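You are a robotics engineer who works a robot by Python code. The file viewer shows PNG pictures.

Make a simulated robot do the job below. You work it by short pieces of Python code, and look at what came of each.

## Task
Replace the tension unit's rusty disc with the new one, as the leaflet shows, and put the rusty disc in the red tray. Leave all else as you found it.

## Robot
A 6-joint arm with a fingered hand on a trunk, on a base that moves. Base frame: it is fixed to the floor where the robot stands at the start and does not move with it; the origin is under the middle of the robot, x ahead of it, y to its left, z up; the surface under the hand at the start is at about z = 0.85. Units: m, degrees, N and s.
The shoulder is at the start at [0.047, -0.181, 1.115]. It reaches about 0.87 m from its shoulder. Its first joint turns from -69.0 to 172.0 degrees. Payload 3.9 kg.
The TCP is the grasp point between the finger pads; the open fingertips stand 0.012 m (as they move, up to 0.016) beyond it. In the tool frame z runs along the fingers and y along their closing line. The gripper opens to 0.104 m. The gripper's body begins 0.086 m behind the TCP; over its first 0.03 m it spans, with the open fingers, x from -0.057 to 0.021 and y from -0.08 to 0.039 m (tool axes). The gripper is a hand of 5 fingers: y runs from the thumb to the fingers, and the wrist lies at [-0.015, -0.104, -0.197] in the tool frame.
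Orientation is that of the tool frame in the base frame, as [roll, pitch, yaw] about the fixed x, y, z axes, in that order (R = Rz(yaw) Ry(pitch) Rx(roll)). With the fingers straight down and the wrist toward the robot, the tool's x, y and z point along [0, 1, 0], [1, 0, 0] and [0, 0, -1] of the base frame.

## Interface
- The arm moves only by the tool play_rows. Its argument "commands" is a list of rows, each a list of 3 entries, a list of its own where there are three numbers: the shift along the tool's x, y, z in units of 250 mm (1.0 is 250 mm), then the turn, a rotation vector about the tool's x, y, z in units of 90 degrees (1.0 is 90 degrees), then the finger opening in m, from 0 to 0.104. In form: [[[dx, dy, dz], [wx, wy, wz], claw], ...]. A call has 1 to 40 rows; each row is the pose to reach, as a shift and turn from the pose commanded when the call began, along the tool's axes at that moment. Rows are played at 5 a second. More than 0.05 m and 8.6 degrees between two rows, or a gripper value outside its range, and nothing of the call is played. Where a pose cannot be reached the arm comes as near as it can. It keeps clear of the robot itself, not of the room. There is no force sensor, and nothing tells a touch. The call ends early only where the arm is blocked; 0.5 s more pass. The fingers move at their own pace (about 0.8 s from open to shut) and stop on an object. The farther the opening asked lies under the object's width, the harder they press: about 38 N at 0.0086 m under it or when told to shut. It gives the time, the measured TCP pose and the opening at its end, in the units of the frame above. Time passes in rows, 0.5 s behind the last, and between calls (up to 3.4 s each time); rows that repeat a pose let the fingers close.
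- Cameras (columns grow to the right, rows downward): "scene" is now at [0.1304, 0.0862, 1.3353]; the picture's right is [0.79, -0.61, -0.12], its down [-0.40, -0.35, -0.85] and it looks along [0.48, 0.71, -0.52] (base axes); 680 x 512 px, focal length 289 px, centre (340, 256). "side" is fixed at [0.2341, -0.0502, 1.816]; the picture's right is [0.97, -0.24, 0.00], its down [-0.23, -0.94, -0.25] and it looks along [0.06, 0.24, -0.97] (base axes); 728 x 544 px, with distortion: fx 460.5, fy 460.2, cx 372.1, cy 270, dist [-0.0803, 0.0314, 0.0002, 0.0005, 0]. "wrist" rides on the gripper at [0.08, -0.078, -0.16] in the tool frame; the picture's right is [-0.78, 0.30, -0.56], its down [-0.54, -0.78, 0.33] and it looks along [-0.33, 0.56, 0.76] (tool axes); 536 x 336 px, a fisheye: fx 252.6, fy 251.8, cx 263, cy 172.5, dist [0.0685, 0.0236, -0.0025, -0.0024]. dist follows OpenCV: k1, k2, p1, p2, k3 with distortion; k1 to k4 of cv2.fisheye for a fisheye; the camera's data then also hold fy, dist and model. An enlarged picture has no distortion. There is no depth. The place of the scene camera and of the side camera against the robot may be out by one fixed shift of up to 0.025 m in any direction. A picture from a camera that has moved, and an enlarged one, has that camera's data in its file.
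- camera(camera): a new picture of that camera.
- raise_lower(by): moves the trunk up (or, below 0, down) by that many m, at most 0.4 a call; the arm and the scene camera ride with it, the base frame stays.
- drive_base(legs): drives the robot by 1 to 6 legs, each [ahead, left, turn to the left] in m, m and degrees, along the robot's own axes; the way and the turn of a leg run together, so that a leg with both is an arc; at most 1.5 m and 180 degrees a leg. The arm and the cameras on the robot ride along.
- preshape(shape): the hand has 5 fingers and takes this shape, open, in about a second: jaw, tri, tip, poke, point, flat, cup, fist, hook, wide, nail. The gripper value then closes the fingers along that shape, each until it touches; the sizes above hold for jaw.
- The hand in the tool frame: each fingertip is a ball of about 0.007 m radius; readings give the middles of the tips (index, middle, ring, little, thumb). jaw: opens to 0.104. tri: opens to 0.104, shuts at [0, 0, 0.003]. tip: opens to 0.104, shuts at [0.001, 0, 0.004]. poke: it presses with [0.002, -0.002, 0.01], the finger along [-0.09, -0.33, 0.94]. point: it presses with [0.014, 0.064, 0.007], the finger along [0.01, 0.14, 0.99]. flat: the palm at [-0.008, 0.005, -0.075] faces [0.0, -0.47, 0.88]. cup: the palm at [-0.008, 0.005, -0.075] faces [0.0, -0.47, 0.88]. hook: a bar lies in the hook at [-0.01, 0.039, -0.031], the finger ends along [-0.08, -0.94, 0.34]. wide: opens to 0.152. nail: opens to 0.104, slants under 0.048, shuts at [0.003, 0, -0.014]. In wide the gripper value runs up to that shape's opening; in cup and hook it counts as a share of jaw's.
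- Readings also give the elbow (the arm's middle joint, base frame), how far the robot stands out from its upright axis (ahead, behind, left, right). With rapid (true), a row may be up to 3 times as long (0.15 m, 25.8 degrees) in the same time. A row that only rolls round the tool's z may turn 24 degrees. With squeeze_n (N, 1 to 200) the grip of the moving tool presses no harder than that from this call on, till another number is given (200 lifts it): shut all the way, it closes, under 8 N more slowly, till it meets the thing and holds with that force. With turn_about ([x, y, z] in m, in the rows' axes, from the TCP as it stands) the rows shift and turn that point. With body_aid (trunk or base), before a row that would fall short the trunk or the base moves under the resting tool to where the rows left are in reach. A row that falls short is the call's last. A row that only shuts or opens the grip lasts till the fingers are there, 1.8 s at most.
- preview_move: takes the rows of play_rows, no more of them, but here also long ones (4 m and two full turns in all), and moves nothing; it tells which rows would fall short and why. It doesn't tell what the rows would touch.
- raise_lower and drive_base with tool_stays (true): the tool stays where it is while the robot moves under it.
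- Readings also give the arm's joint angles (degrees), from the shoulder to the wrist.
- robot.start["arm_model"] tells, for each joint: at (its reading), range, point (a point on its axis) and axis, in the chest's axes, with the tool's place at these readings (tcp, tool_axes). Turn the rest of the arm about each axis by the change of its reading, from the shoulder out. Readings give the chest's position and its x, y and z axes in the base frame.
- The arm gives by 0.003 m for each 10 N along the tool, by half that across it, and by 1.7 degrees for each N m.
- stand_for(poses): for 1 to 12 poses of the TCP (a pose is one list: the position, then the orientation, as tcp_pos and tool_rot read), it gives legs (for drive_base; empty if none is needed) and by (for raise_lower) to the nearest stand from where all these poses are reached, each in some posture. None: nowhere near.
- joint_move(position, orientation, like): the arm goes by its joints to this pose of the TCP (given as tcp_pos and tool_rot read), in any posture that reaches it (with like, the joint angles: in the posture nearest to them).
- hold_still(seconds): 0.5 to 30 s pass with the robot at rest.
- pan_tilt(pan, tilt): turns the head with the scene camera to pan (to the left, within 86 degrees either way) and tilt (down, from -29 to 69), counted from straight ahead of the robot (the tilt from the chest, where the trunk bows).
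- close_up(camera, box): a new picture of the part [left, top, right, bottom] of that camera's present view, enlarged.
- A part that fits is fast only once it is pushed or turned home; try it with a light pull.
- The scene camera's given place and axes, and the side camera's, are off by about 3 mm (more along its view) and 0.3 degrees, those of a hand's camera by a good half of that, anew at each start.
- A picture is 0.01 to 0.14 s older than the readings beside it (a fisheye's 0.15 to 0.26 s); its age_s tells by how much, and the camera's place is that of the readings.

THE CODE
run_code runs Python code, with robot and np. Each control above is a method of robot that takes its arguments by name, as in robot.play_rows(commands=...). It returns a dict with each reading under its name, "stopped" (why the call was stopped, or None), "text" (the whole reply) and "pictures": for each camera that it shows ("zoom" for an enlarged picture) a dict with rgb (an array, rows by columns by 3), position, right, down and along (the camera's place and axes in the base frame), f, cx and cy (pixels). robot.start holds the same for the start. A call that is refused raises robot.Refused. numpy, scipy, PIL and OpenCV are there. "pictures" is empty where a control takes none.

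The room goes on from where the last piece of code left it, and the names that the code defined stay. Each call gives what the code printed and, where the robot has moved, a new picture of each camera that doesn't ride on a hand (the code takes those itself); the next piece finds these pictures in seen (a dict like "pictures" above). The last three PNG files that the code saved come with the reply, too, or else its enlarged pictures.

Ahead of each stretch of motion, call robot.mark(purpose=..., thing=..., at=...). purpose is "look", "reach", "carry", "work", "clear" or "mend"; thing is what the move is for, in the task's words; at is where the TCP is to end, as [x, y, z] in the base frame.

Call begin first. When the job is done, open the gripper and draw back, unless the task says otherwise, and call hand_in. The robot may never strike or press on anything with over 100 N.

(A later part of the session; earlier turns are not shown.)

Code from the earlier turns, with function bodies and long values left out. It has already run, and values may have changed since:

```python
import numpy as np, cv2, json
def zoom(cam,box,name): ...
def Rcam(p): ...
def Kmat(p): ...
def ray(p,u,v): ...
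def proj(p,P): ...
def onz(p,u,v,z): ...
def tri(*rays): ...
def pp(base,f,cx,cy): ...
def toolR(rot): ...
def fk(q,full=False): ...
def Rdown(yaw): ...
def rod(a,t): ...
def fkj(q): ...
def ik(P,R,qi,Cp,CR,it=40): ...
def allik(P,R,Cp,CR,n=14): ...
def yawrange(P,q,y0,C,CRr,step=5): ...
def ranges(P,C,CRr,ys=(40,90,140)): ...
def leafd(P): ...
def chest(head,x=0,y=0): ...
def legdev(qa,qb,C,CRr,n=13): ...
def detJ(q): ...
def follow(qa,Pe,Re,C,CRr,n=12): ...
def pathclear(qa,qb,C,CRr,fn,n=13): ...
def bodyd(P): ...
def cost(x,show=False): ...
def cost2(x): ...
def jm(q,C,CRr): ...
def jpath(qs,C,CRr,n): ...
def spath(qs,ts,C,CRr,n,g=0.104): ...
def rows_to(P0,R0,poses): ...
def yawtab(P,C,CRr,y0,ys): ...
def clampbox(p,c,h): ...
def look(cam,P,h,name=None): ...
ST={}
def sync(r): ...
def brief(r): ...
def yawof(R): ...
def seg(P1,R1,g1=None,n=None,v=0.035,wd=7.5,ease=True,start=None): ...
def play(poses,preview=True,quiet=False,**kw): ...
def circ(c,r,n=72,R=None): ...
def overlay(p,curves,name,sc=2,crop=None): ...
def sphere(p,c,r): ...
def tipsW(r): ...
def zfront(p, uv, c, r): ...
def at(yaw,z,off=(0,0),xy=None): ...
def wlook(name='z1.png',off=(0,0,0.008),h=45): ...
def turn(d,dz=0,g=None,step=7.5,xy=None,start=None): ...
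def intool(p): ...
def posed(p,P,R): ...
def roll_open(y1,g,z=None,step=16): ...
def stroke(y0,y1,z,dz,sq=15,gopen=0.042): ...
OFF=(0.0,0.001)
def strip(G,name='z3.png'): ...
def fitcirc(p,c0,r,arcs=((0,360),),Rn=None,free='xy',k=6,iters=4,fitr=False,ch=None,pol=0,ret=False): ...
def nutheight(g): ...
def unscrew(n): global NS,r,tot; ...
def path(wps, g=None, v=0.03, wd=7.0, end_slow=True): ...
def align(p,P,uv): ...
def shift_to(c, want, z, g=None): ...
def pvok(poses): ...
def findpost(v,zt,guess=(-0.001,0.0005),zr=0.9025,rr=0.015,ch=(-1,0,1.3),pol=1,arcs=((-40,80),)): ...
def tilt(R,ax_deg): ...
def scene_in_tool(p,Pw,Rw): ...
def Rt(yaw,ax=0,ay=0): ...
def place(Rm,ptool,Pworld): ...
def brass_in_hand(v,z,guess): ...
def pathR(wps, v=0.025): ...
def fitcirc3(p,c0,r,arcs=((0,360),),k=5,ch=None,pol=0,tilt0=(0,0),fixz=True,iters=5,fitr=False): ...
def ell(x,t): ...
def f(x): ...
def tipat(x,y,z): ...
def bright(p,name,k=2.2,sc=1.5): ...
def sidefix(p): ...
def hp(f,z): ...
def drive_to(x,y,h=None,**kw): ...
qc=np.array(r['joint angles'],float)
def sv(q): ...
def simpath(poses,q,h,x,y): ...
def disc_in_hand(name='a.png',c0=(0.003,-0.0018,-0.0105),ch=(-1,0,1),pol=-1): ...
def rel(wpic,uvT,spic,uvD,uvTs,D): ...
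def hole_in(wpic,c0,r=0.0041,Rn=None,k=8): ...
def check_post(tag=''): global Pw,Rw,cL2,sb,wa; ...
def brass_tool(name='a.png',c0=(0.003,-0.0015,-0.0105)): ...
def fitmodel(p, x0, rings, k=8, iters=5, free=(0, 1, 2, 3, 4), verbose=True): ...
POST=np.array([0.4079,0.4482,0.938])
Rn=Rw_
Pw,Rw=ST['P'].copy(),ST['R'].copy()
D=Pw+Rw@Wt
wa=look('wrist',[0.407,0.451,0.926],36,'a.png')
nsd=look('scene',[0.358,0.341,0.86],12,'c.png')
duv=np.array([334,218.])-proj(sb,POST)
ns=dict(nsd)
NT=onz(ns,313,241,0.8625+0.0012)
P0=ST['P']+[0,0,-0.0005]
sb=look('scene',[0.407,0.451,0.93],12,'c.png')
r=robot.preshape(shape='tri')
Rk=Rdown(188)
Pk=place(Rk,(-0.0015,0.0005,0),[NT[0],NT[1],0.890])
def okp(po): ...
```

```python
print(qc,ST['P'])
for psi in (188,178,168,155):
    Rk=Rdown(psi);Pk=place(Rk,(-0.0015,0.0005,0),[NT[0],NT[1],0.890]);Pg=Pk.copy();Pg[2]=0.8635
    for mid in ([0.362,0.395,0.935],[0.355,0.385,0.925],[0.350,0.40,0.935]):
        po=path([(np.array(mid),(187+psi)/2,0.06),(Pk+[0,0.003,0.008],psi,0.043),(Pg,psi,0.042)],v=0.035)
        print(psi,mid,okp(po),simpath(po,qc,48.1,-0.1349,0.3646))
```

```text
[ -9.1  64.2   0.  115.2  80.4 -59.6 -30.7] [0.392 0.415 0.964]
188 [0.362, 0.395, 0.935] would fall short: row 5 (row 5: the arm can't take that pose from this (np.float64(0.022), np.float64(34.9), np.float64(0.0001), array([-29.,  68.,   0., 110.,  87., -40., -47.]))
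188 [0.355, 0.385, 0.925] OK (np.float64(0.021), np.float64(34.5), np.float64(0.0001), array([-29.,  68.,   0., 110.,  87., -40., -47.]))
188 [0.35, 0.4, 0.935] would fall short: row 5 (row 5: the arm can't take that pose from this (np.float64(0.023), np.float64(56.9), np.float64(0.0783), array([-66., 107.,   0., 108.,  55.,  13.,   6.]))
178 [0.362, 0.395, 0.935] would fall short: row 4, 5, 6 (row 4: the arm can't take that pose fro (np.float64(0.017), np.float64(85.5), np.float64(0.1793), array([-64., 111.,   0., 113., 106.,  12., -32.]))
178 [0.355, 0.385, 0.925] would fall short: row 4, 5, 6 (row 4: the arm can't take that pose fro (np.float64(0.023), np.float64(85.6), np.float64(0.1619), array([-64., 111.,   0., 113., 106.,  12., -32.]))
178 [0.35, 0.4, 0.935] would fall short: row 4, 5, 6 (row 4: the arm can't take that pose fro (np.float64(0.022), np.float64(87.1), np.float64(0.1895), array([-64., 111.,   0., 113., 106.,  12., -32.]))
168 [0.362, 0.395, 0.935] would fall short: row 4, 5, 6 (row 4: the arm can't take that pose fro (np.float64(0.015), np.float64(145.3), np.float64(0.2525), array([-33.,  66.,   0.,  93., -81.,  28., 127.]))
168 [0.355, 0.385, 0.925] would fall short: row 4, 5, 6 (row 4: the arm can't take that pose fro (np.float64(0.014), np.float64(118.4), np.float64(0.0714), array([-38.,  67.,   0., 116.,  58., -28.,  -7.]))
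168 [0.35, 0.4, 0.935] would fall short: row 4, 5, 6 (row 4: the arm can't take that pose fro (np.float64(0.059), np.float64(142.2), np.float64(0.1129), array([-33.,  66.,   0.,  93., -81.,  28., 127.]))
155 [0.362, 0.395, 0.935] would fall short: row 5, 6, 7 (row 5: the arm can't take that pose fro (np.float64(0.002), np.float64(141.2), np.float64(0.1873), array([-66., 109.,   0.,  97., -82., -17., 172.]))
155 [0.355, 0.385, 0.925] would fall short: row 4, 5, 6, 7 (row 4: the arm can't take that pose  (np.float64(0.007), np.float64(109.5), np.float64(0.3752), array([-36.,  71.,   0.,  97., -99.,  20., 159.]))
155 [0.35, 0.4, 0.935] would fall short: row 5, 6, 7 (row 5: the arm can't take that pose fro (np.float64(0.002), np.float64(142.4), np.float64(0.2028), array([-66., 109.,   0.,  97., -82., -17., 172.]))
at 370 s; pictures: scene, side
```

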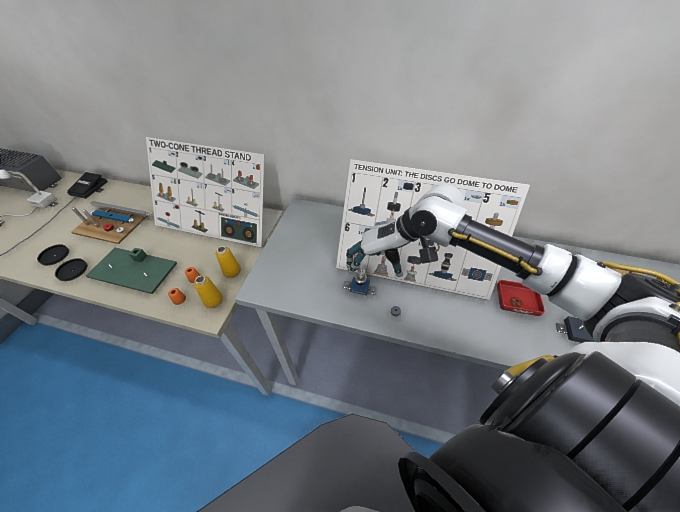

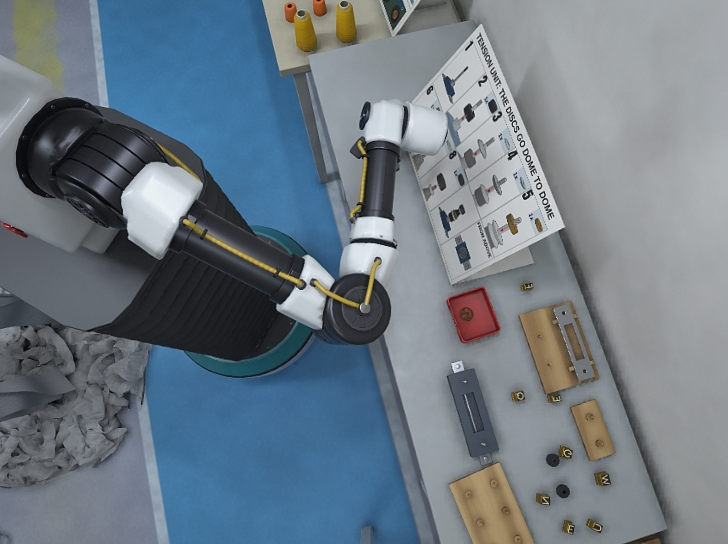

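```python
def wristgap(P,R,q,h=48.1,x=-0.1349,y=0.3646):
    Cc_,CRc_=chest(h,x,y);q,n_=ik(P,R,q,Cc_,CRc_);p_,Rr,PP,A=fkj(q)
    W=PP@CRc_.T+Cc_;Aw=A@CRc_.T
    a=Aw[4]*np.sign(Aw[4][0])
    return round(min(leafd(W[4]+a*s_) for s_ in (0,0.04,0.08)),3),round(leafd(W[5]),3),q.round(0)
print('post 212',wristgap(*at(212,0.936,OFF),qc))
for psi in (196,203,210):
    Rk=Rdown(psi);Pk=place(Rk,(-0.0015,0.0005,0),[NT[0],NT[1],0.890]);Pg=Pk.copy();Pg[2]=0.8635
    print('gap',wristgap(Pg,Rk,qc))
    for mid in ([0.366,0.388,0.940],[0.360,0.385,0.93]):
        po=path([(np.array(mid),psi-2,0.06),(Pk+[0,0.003,0.008],psi,0.043),(Pg,psi,0.042)],v=0.035)
        print(psi,mid,okp(po),simpath(po,qc,48.1,-0.1349,0.3646))
```

```text
post 212 (np.float64(0.047), np.float64(0.115), array([ 15.,  40.,   0.,  94.,  76., -94., -64.]))
gap (np.float64(0.083), np.float64(0.138), array([-24.,  65.,   0., 107.,  91., -49., -57.]))
196 [0.366, 0.388, 0.94] OK (np.float64(0.09), np.float64(9.9), np.float64(0.0001), array([-24.,  65.,   0., 107.,  91., -49., -57.]))
196 [0.36, 0.385, 0.93] OK (np.float64(0.087), np.float64(10.9), np.float64(0.0001), array([-24.,  65.,   0., 107.,  91., -49., -57.]))
gap (np.float64(0.073), np.float64(0.132), array([-20.,  62.,   0., 105.,  93., -57., -65.]))
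203 [0.366, 0.388, 0.94] OK (np.float64(0.133), np.float64(6.8), np.float64(0.0001), array([-20.,  62.,   0., 105.,  93., -57., -65.]))
203 [0.36, 0.385, 0.93] OK (np.float64(0.137), np.float64(7.1), np.float64(0.0001), array([-20.,  62.,   0., 105.,  93., -57., -65.]))
gap (np.float64(0.064), np.float64(0.125), array([-16.,  59.,   0., 102.,  92., -66., -72.]))
210 [0.366, 0.388, 0.94] OK (np.float64(0.176), np.float64(6.4), np.float64(0.0001), array([-16.,  59.,   0., 102.,  92., -66., -72.]))
210 [0.36, 0.385, 0.93] OK (np.float64(0.173), np.float64(6.8), np.float64(0.0), array([-16.,  59.,   0., 102.,  92., -66., -72.]))
at 370 s; pictures: scene, side
```

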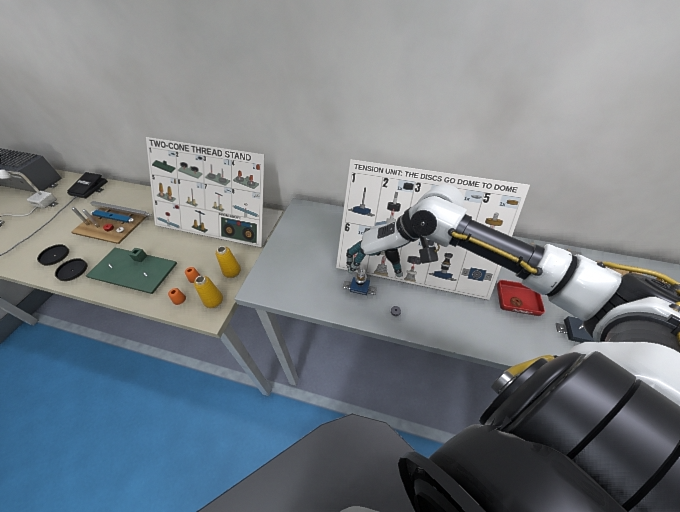

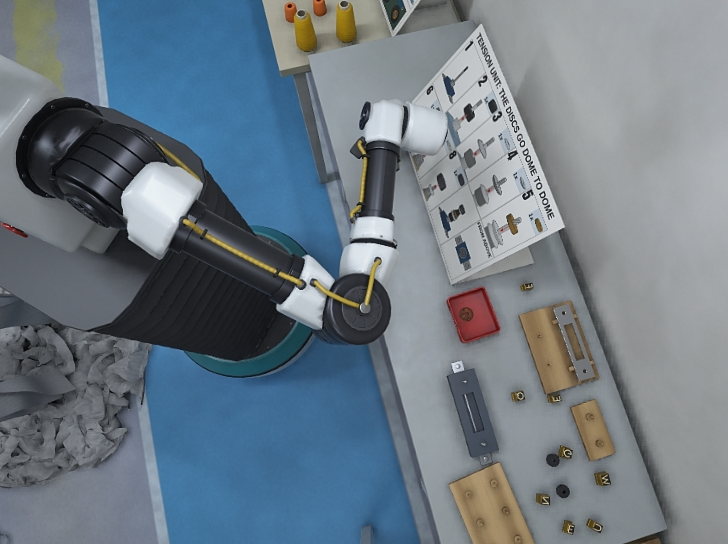

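```python
Rk=Rdown(210);Pk=place(Rk,(-0.0015,0.0005,0),[NT[0],NT[1],0.888])
po=path([(np.array([0.368,0.385,0.944]),206,0.062),(Pk+[0,0.002,0.014],210,0.043),(Pk,210,0.042)],v=0.035)
r=play(po)
Pw,Rw=ST['P'].copy(),ST['R'].copy()
wk=posed(look('wrist',NT+[0,0.003,0],32),Pw,Rw)
overlay(wk,[circ(NT,0.012),circ(NT,0.0033,24),circ(NT-[0,0,0.012],0.012)],'a.png')
sb2=look('scene',NT+[0,0,0.01],14,'b.png')
```

```text
t 372.5 tcp [0.3572, 0.3425, 0.8884] rot [180.0, -0.3, -150.0] grip 0.0414 stop None q [-18.9, 66.4, 0.0, 106.7, 97.2, -60.8, -68.9] 
 tips [[0.0089, 0.0287, 0.0036], [-0.0086, 0.0281, 0.0044], [-0.0251, -0.0072, -0.0559], [-0.0362, -0.008, -0.0616], [-0.0001, -0.0293, 0.0035]]
at 373 s; pictures: scene, side, a.png, b.png
```

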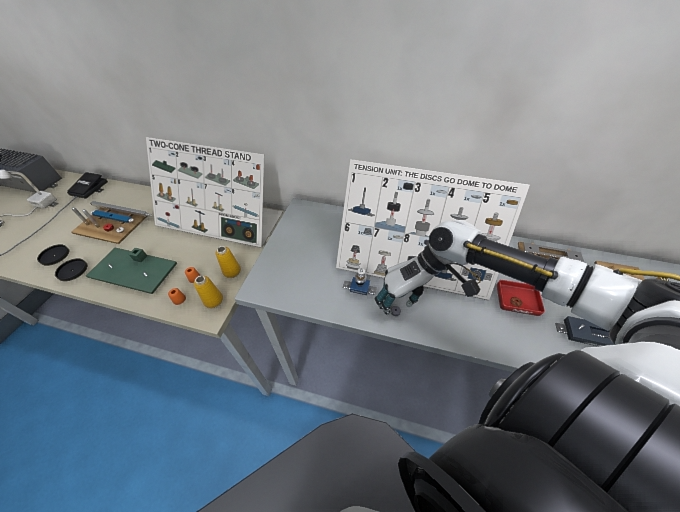

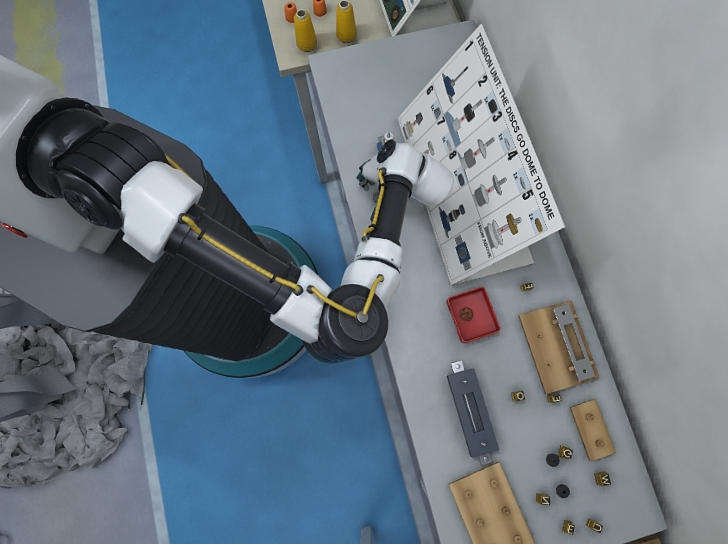

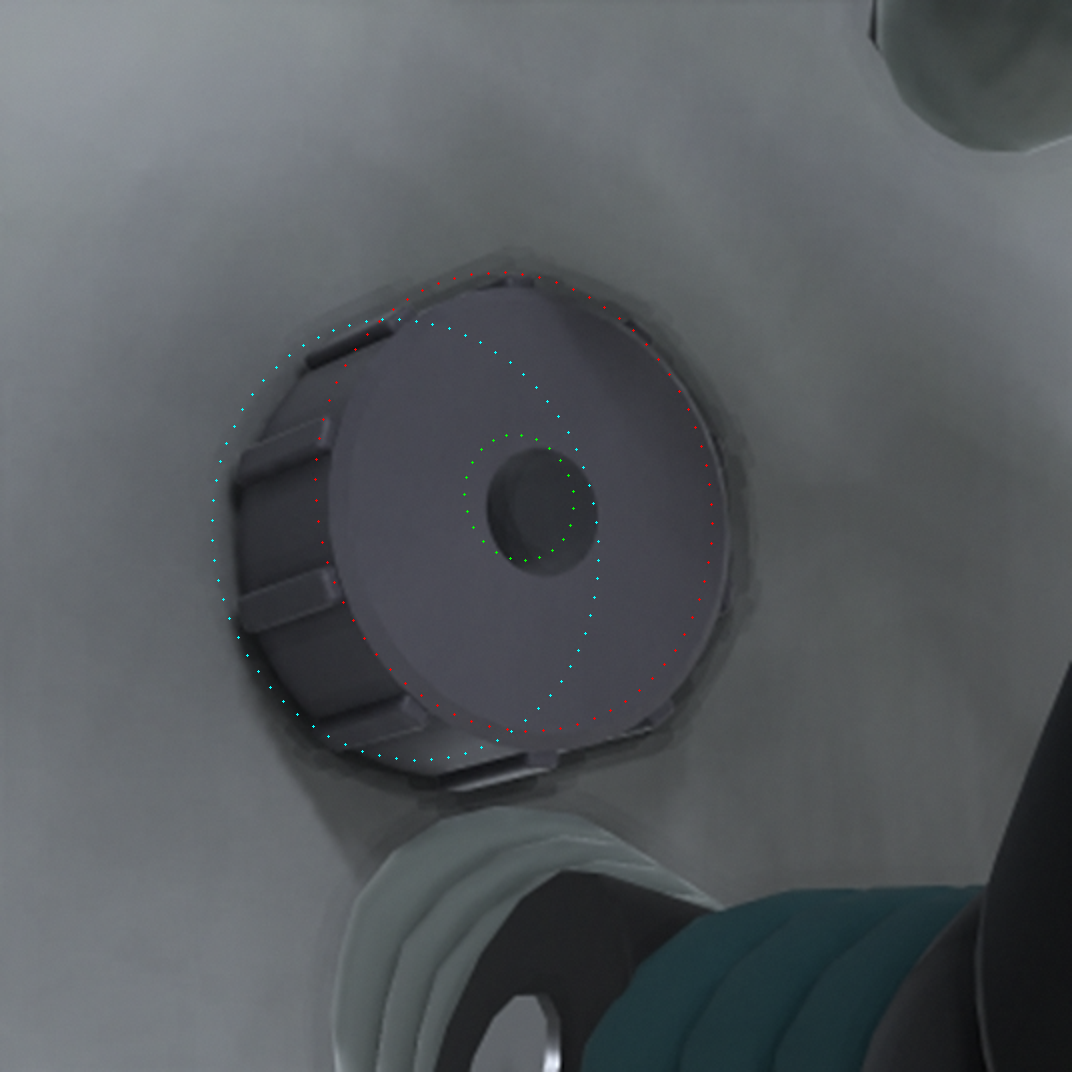

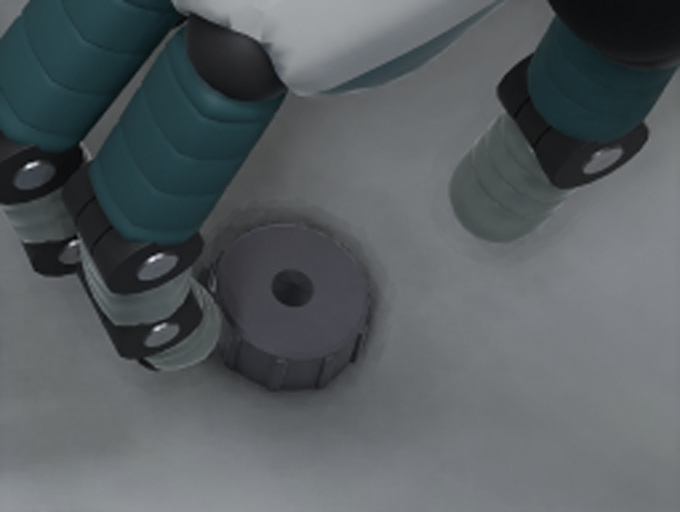

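```python
NT2=onz(wk,271,255.5,0.8637);print(NT2)
Pg=place(Rk,(-0.0012,0.0005,0),[NT2[0],NT2[1]-0.0004,0.8638])
r=play(seg(Pg,Rk,0.042,n=5)+[(Pg,Rk,0.0)]*3,squeeze_n=12)
robot.mark(purpose='carry',thing='thumb nut',at=[0.407,0.448,0.945])
r=play(seg(Pg+[0,0,0.014],Rk,0.0,n=3),squeeze_n=12)
nn_=wlook('a.png',off=(0,0,0.003),h=36);t_=intool(nn_)
sb2=look('scene',NT+[0,0,0.012],14,'b.png')
```

```text
[0.3599 0.3414 0.8637]
t 375.9 tcp [0.3583, 0.3435, 0.8637] rot [180.0, -0.3, -150.0] grip 0.0173 stop None q [-15.7, 59.4, 0.0, 103.1, 92.0, -65.5, -70.8] 
 tips [[0.0089, 0.014, 0.0043], [-0.0095, 0.0167, 0.0031], [-0.0246, -0.0071, -0.0624], [-0.0362, -0.007, -0.0683], [0.0008, -0.0173, 0.0032]]
t 376.9 tcp [0.3591, 0.3446, 0.8786] rot [180.0, -0.3, -150.0] grip 0.0173 stop None q [-17.1, 62.9, 0.0, 105.0, 94.6, -63.4, -69.5] 
 tips [[0.0089, 0.014, 0.0043], [-0.0099, 0.0165, 0.0041], [-0.0251, -0.0043, -0.066], [-0.0373, -0.0048, -0.07], [-0.0001, -0.0165, 0.0026]]
at 377 s; pictures: scene, side, a.png, b.png
```

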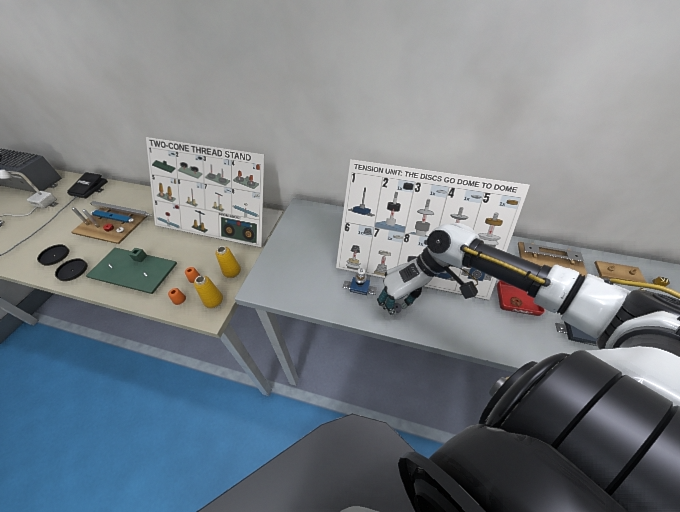

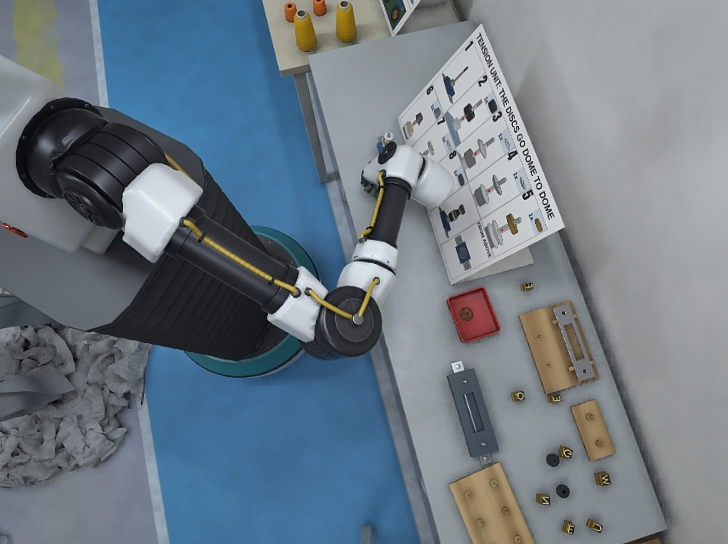

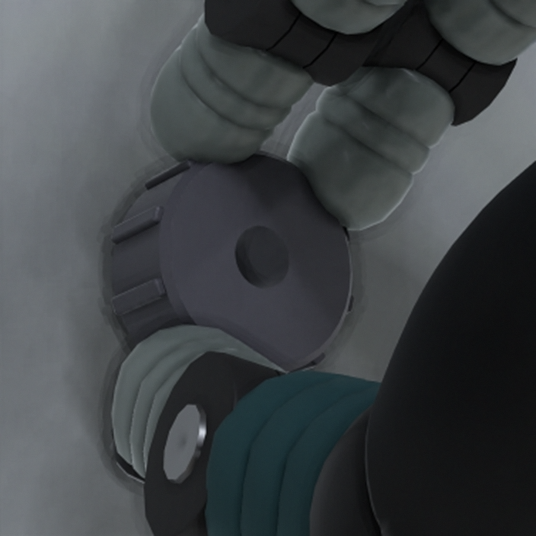

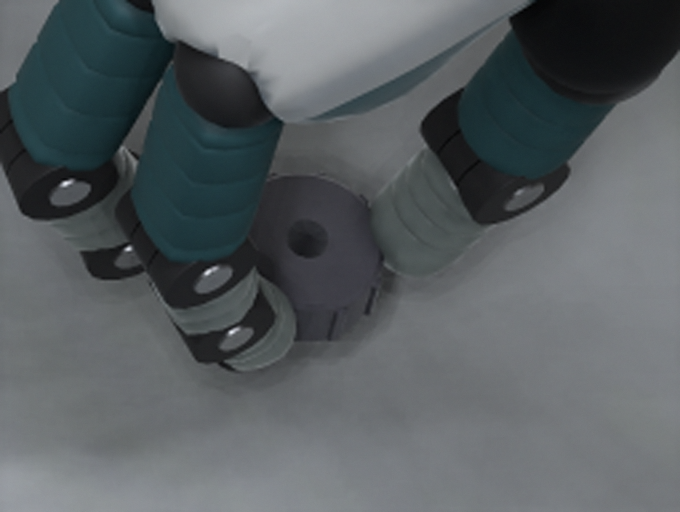

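```python
NM=[(3.3,0.0,((-180,180),),(1,1,1),1),(12.0,0.9,((-60,30),),(1,0,1),-1),(12.0,0.9,((140,215),),(1,1,1),1)]
tk=intool(wk);c0=onz(tk,271,255.5,0.0243)
x0,e,cv=fitmodel(tk,np.r_[c0*1000,0,0],NM,k=5);print('table',x0.round(2),e,c0*1000);overlay(tk,cv,'b.png')
c0=onz(t_,262,256.5,0.0003)
xn,e,cv=fitmodel(t_,np.r_[c0*1000,0,0],NM,k=5);print('hand',xn.round(2),e,c0*1000)
xm,e,cv2_=fitmodel(t_,np.r_[c0*1000,0,0],NM[:1],k=4,free=(0,1));print(xm)
overlay(t_,cv+[circ(xm[:3]/1000+[0,0,0.0115],0.012)],'a.png')
```

```text
table [-1.31 -1.13 20.63 -1.11  2.22] 0.27 [-3.0118  0.4595 24.3   ]
hand [-1.37 -0.73 -0.77 -0.53 -0.69] 0.31 [-1.9774 -0.1873  0.3   ]
[-1.8741 -0.2338  0.3     0.      0.    ]
at 377 s; pictures: b.png, a.png
```

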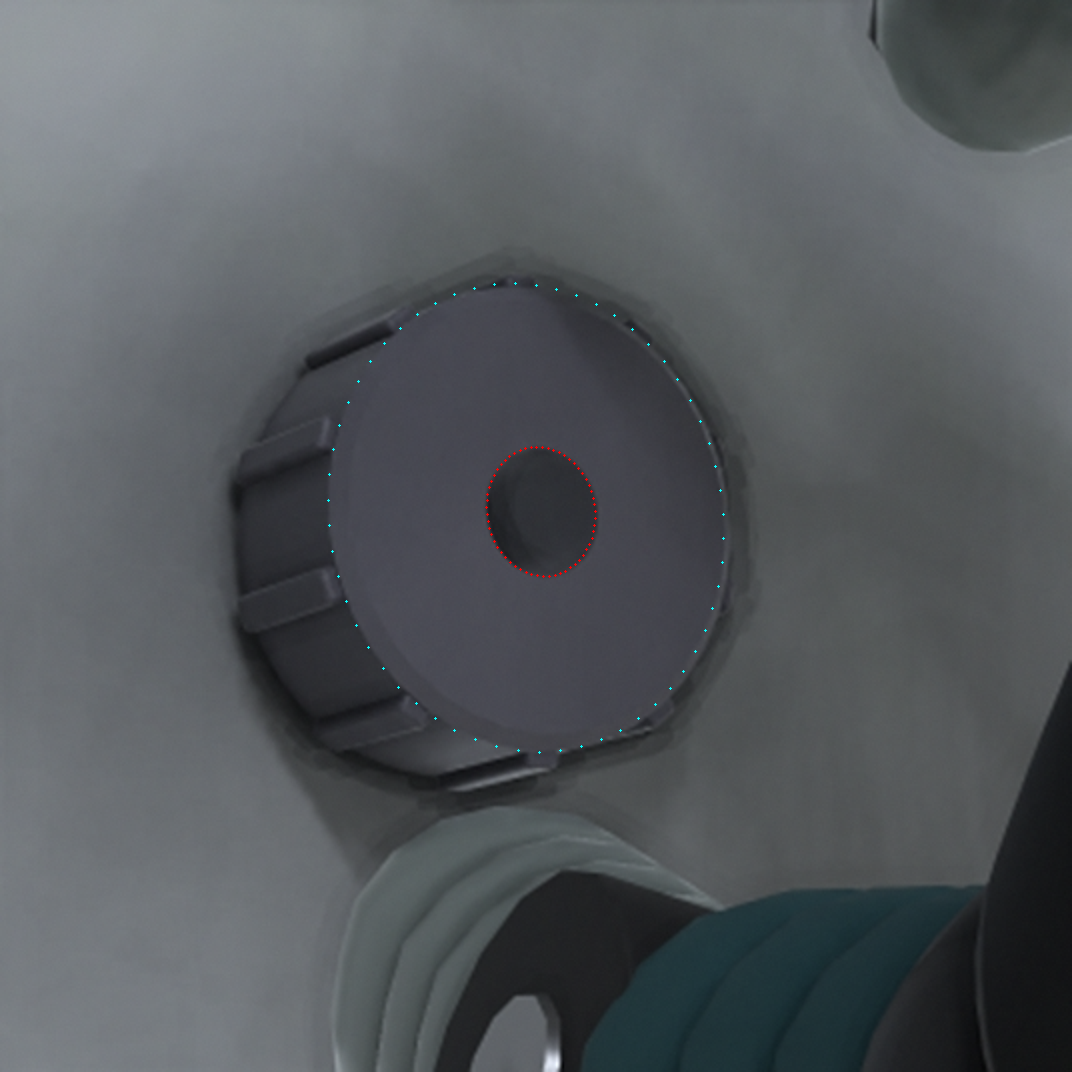

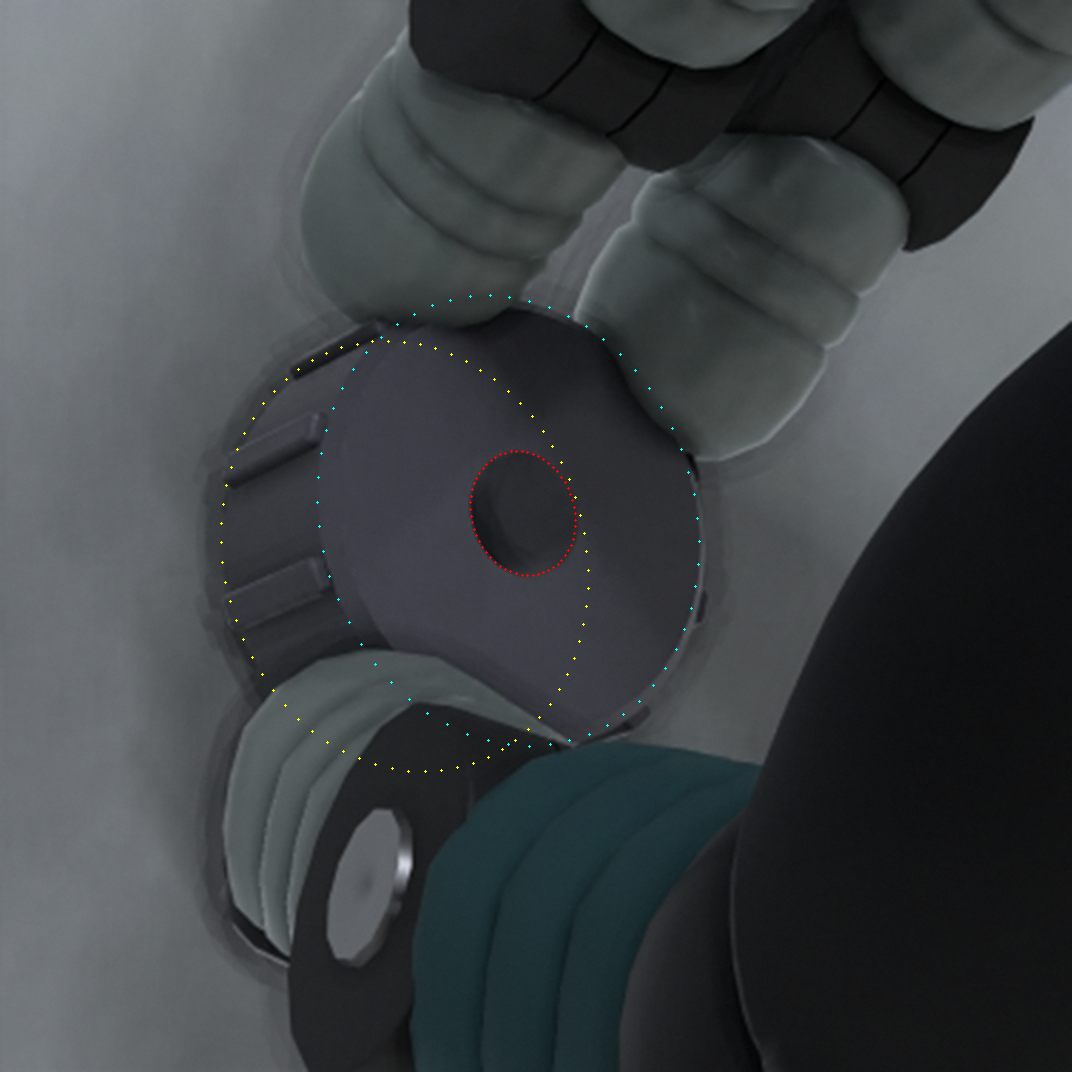

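```python
Nt=np.array([-0.0019,-0.0002,0.0003])
Rn=Rk
Ph=place(Rn,Nt,POST+[0,0,0.012+0.004]);print(Ph)
P0=ST['P'].copy()
po=pathR([(P0+[0.004,0.014,0.036],Rn,0.0),(Ph+[-0.020,-0.048,0.008],Rn,0.0),(Ph+[-0.001,-0.004,0.016],Rn,0.0),(Ph+[0,0,0.008],Rn,0.0),(Ph,Rn,0.0)],v=0.028)
print(simpath(po,np.array(ST['r']['joint angles']),48.1,-0.1349,0.3646))
r=play(po,squeeze_n=12)
def chk_nut(h=38):
    global wa,sb,Pw,Rw,D
    Pw,Rw=ST['P'].copy(),ST['R'].copy()
    wa=posed(look('wrist',[0.407,0.451,0.934],h),Pw,Rw)
    D=Pw+Rw@Nt
    overlay(wa,[circ(POST-[0,0,0.0282],0.011),circ(POST,0.0021,24),circ(POST-[0,0,0.0098],0.0095,40),circ(D,0.0033,24),circ(D-[0,0,0.0115],0.012,40),circ(POST-[0,0,0.0098],0.003,20),circ(POST-[0,0,0.034],0.015)],'a.png')
    sb=look('scene',[0.407,0.451,0.93],12,'b.png')
chk_nut()
```

```text
[0.4062 0.4474 0.9543]
(np.float64(0.177), np.float64(8.4), np.float64(0.0001), array([ 14.,  43.,   0.,  98.,  78., -92., -60.]))
t 379.7 tcp [0.4074, 0.4517, 0.9541] rot [-180.0, 0.0, -150.0] grip 0.0173 stop None q [13.4, 43.1, 0.0, 98.7, 77.9, -91.9, -59.2] 
 tips [[0.0093, 0.0131, 0.0033], [-0.0099, 0.0169, 0.003], [-0.0251, -0.0043, -0.066], [-0.0373, -0.0048, -0.07], [-0.0001, -0.0165, 0.0026]]
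at 380 s; pictures: scene, side, a.png, b.png
```

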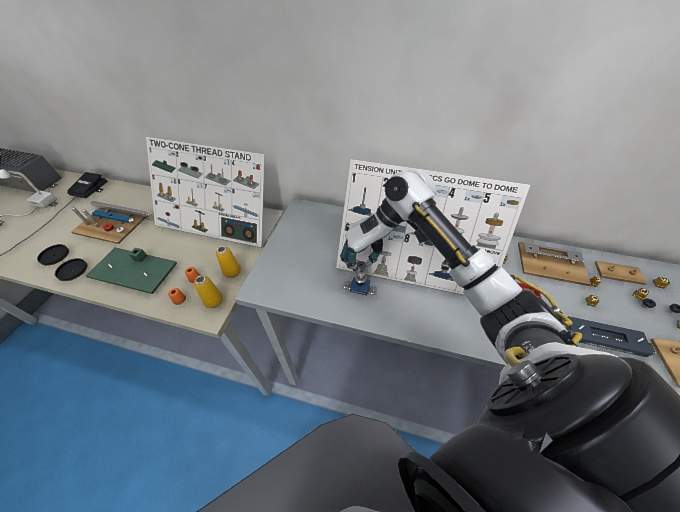

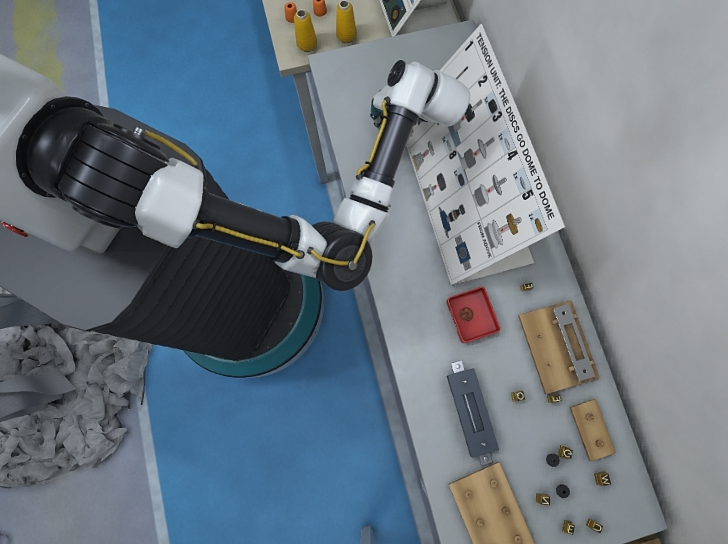

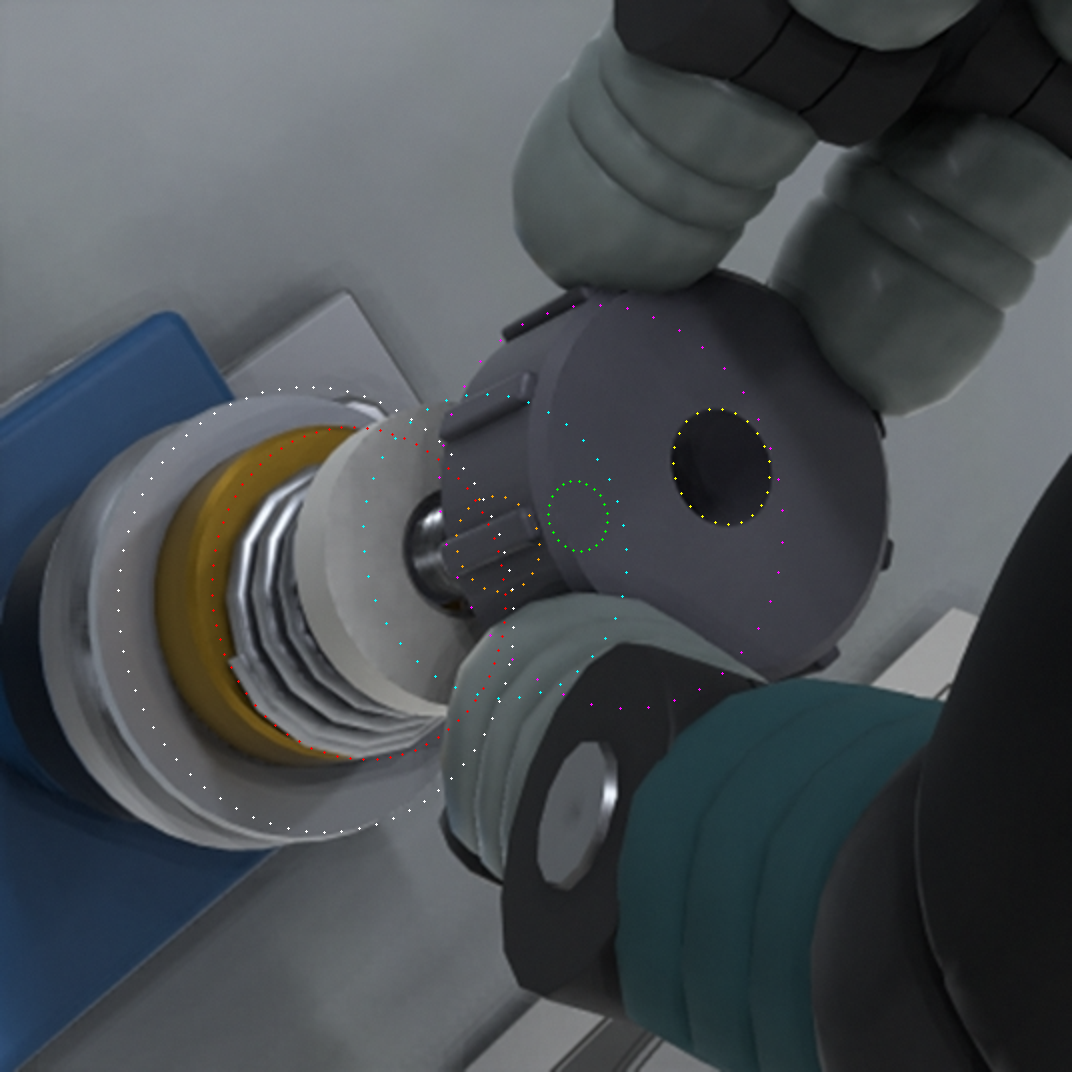

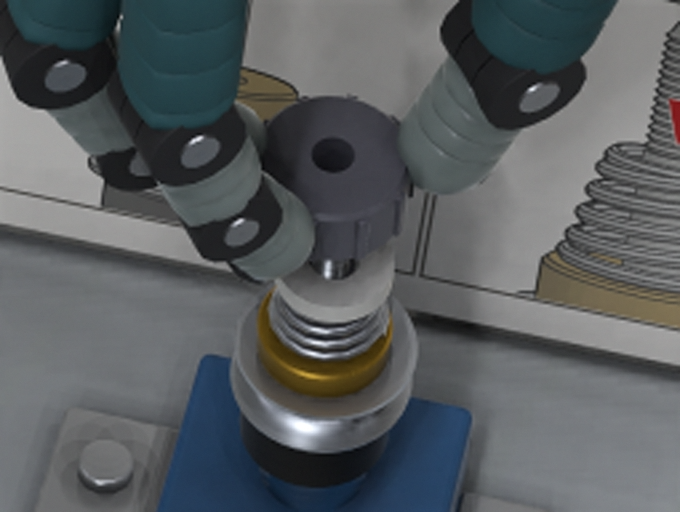

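```python
cU2,_,e=fitcirc(wa,POST-[0.001,0.001,0.034],0.015,arcs=((95,300),),k=14,free='xyz');print('disc xyz',cU2,e)
cU3,_,e=fitcirc(wa,POST-[0.001,0.001,0.034],0.015,arcs=((95,300),),k=14,free='xy');print('disc xy',cU3,e)
cW3,_,e=fitcirc(wa,POST-[0.0015,0.0015,0.0098],0.0095,arcs=((120,290),),k=12,free='xy',ch=(1,1,1),pol=-1);print('white',cW3,e)
o=np.array(wa['position']);print('ray slope',(cU3-o)/(o[2]-cU3[2]),'D',D)
overlay(wa,[circ(cU2,0.015),circ(cU3,0.015),circ(cW3,0.0095),circ(cW3,0.0041,30),circ([cU3[0]+.0006,cU3[1]+.0013,0.928],0.003,24)],'a.png',sc=3,crop=(0,170,330,450))
zs=look('side',[0.407,0.451,0.93],14,'b.png')
```

```text
disc xyz [0.4072 0.4463 0.9035] 0.25629958545967
disc xy [0.4072 0.4461 0.904 ] 0.26861308328090855
white [0.4061 0.4458 0.9282] 1.4537947558967603
ray slope [ 0.1478  0.505  -1.    ] D [0.4079 0.4482 0.954 ]
at 380 s; pictures: a.png, b.png
```

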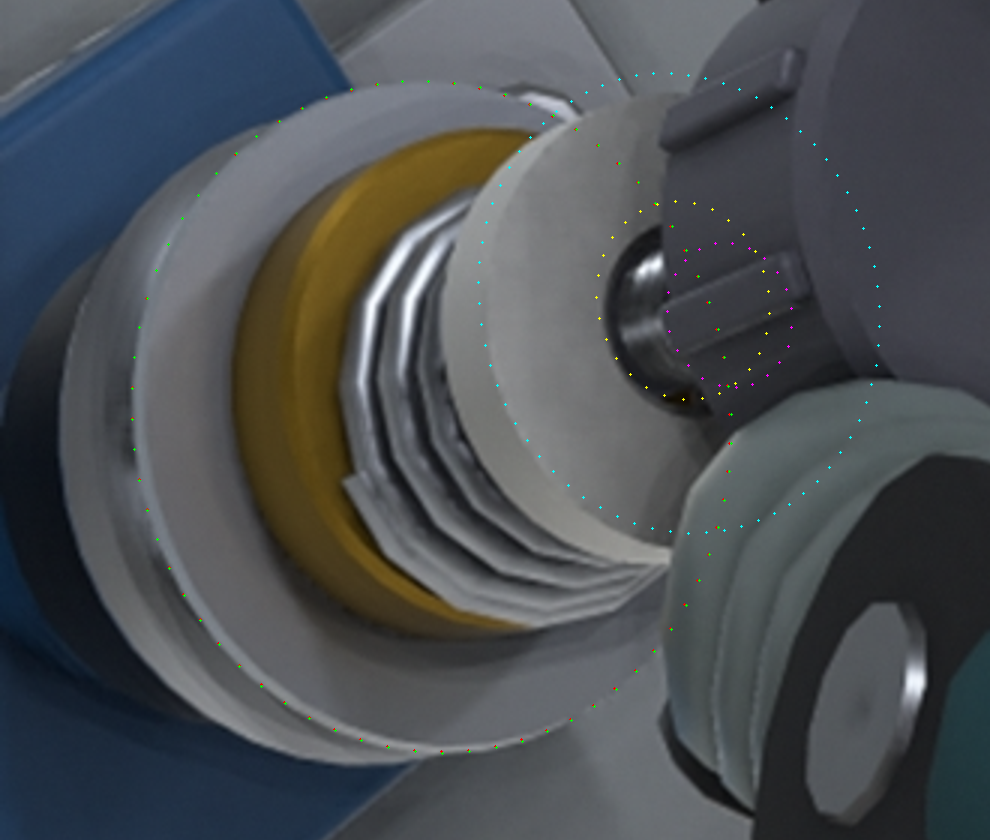

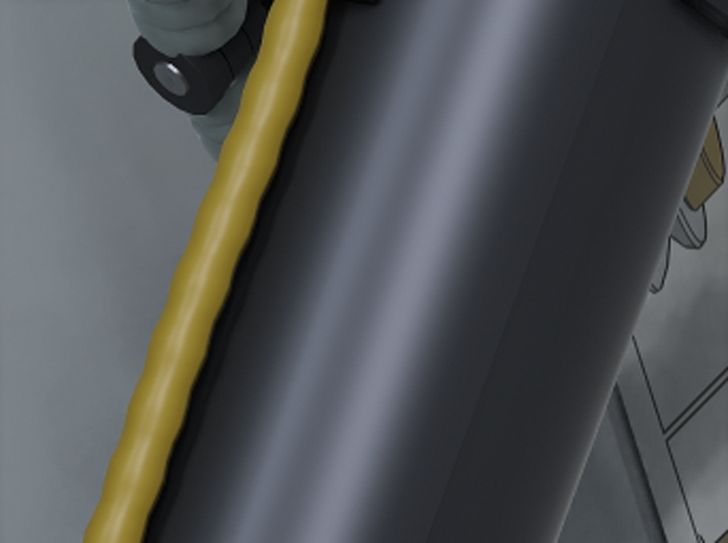

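```python
P0=ST['P'].copy()
po=seg(P0+[-0.0006,-0.0009,-0.002],Rn,0.0,n=2);po+=seg(P0+[-0.0006,-0.0009,-0.008],Rn,0.0,n=5,start=po[-1])
r=play(po,squeeze_n=12)
POST=np.array([0.4073,0.4473,0.938])
chk_nut()
cU3,_,e=fitcirc(wa,POST-[0.0,0.001,0.034],0.015,arcs=((95,300),),k=10,free='xyz');print('disc',cU3,e,'D',D)
```

```text
t 381.5 tcp [0.4049, 0.4503, 0.9453] rot [179.9, -0.1, -150.0] grip 0.0175 stop None q [12.8, 42.5, 0.0, 98.1, 77.4, -91.4, -60.0] 
 tips [[0.0081, 0.0127, 0.0041], [-0.0072, 0.0156, 0.004], [-0.0251, -0.0043, -0.066], [-0.0373, -0.0048, -0.07], [-0.0002, -0.0185, 0.0037]]
disc [0.4076 0.4471 0.9033] 0.2834125156707834 D [0.4073 0.4473 0.946 ]
at 381 s; pictures: scene, side, a.png, b.png
```

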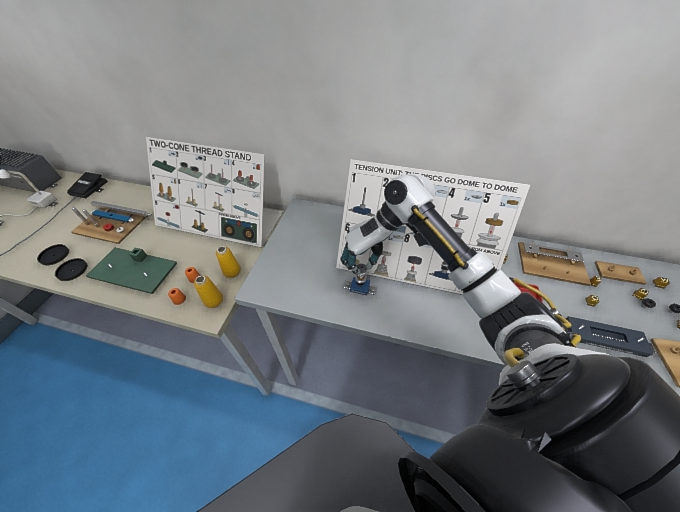

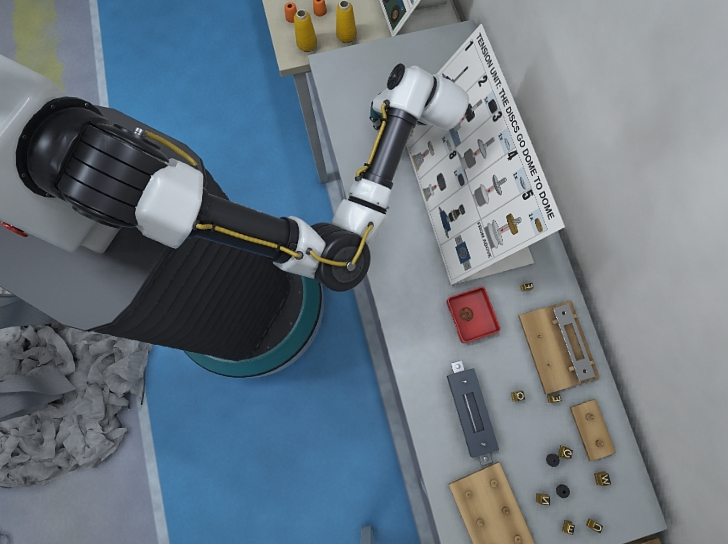

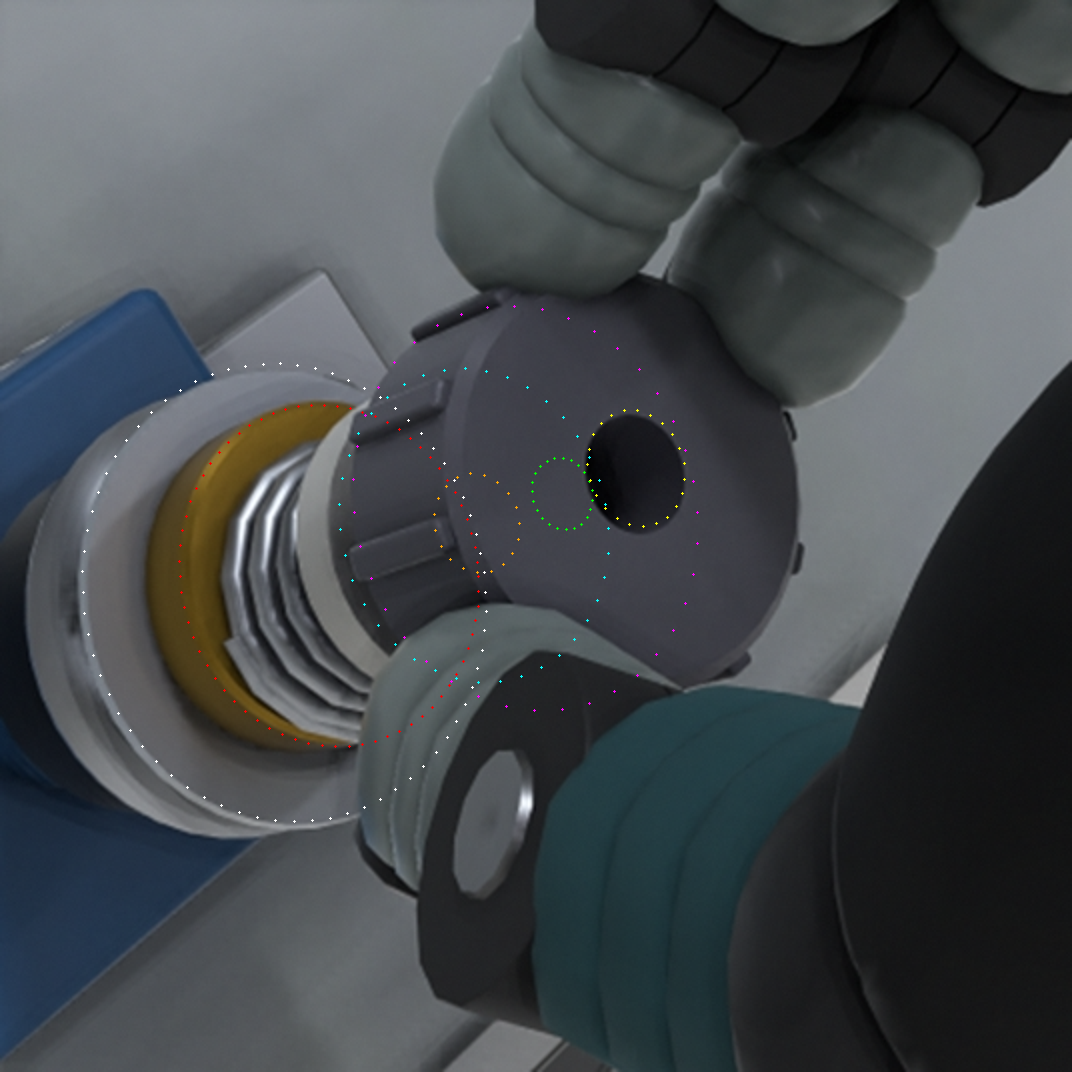

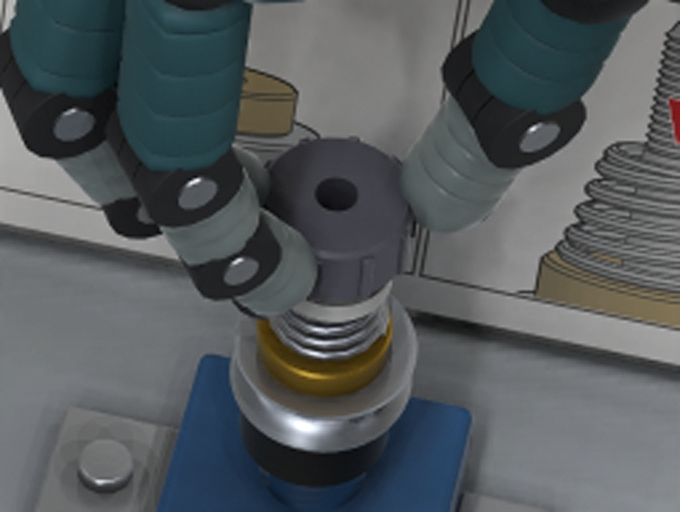

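```python
AX=np.array([0.4074,0.4474]);OFF=(-0.0015,0.0003)
robot.mark(purpose='work',thing='thumb nut',at=[0.407,0.449,0.9375])
P0=ST['P'].copy()
r=play(seg(P0+[0.0001,0.0001,-0.0035],Rn,0.0,n=3),squeeze_n=15)
sbA=look('scene',[0.407,0.451,0.93],12,'c.png')
r=play(turn(37-210,-0.0006),squeeze_n=15)
wa=wlook('a.png',off=(0,0,0.012),h=40)
sb=look('scene',[0.407,0.451,0.93],12,'b.png')
print(ST['P'])
```

```text
t 382.2 tcp [0.406, 0.4505, 0.9459] rot [179.9, 0.1, -150.0] grip 0.0172 stop None q [12.8, 42.4, 0.0, 98.0, 77.2, -91.3, -60.3] 
 tips [[0.0081, 0.0127, 0.0041], [-0.0093, 0.0151, 0.0034], [-0.0251, -0.0043, -0.066], [-0.0373, -0.0048, -0.07], [-0.0002, -0.0185, 0.0037]]
t 387.5 tcp [0.4096, 0.4531, 0.9442] rot [179.8, -0.2, 37.3] grip 0.0165 stop None q [19.6, 1.7, 0.0, 90.4, -38.3, -112.0, 86.2] 
 tips [[0.0081, 0.0127, 0.0041], [-0.0091, 0.0157, 0.0038], [-0.0251, -0.0043, -0.066], [-0.0373, -0.0048, -0.07], [-0.0014, -0.0183, 0.0027]]
[0.409  0.4484 0.9422]
at 388 s; pictures: scene, side, c.png, a.png, b.png
```

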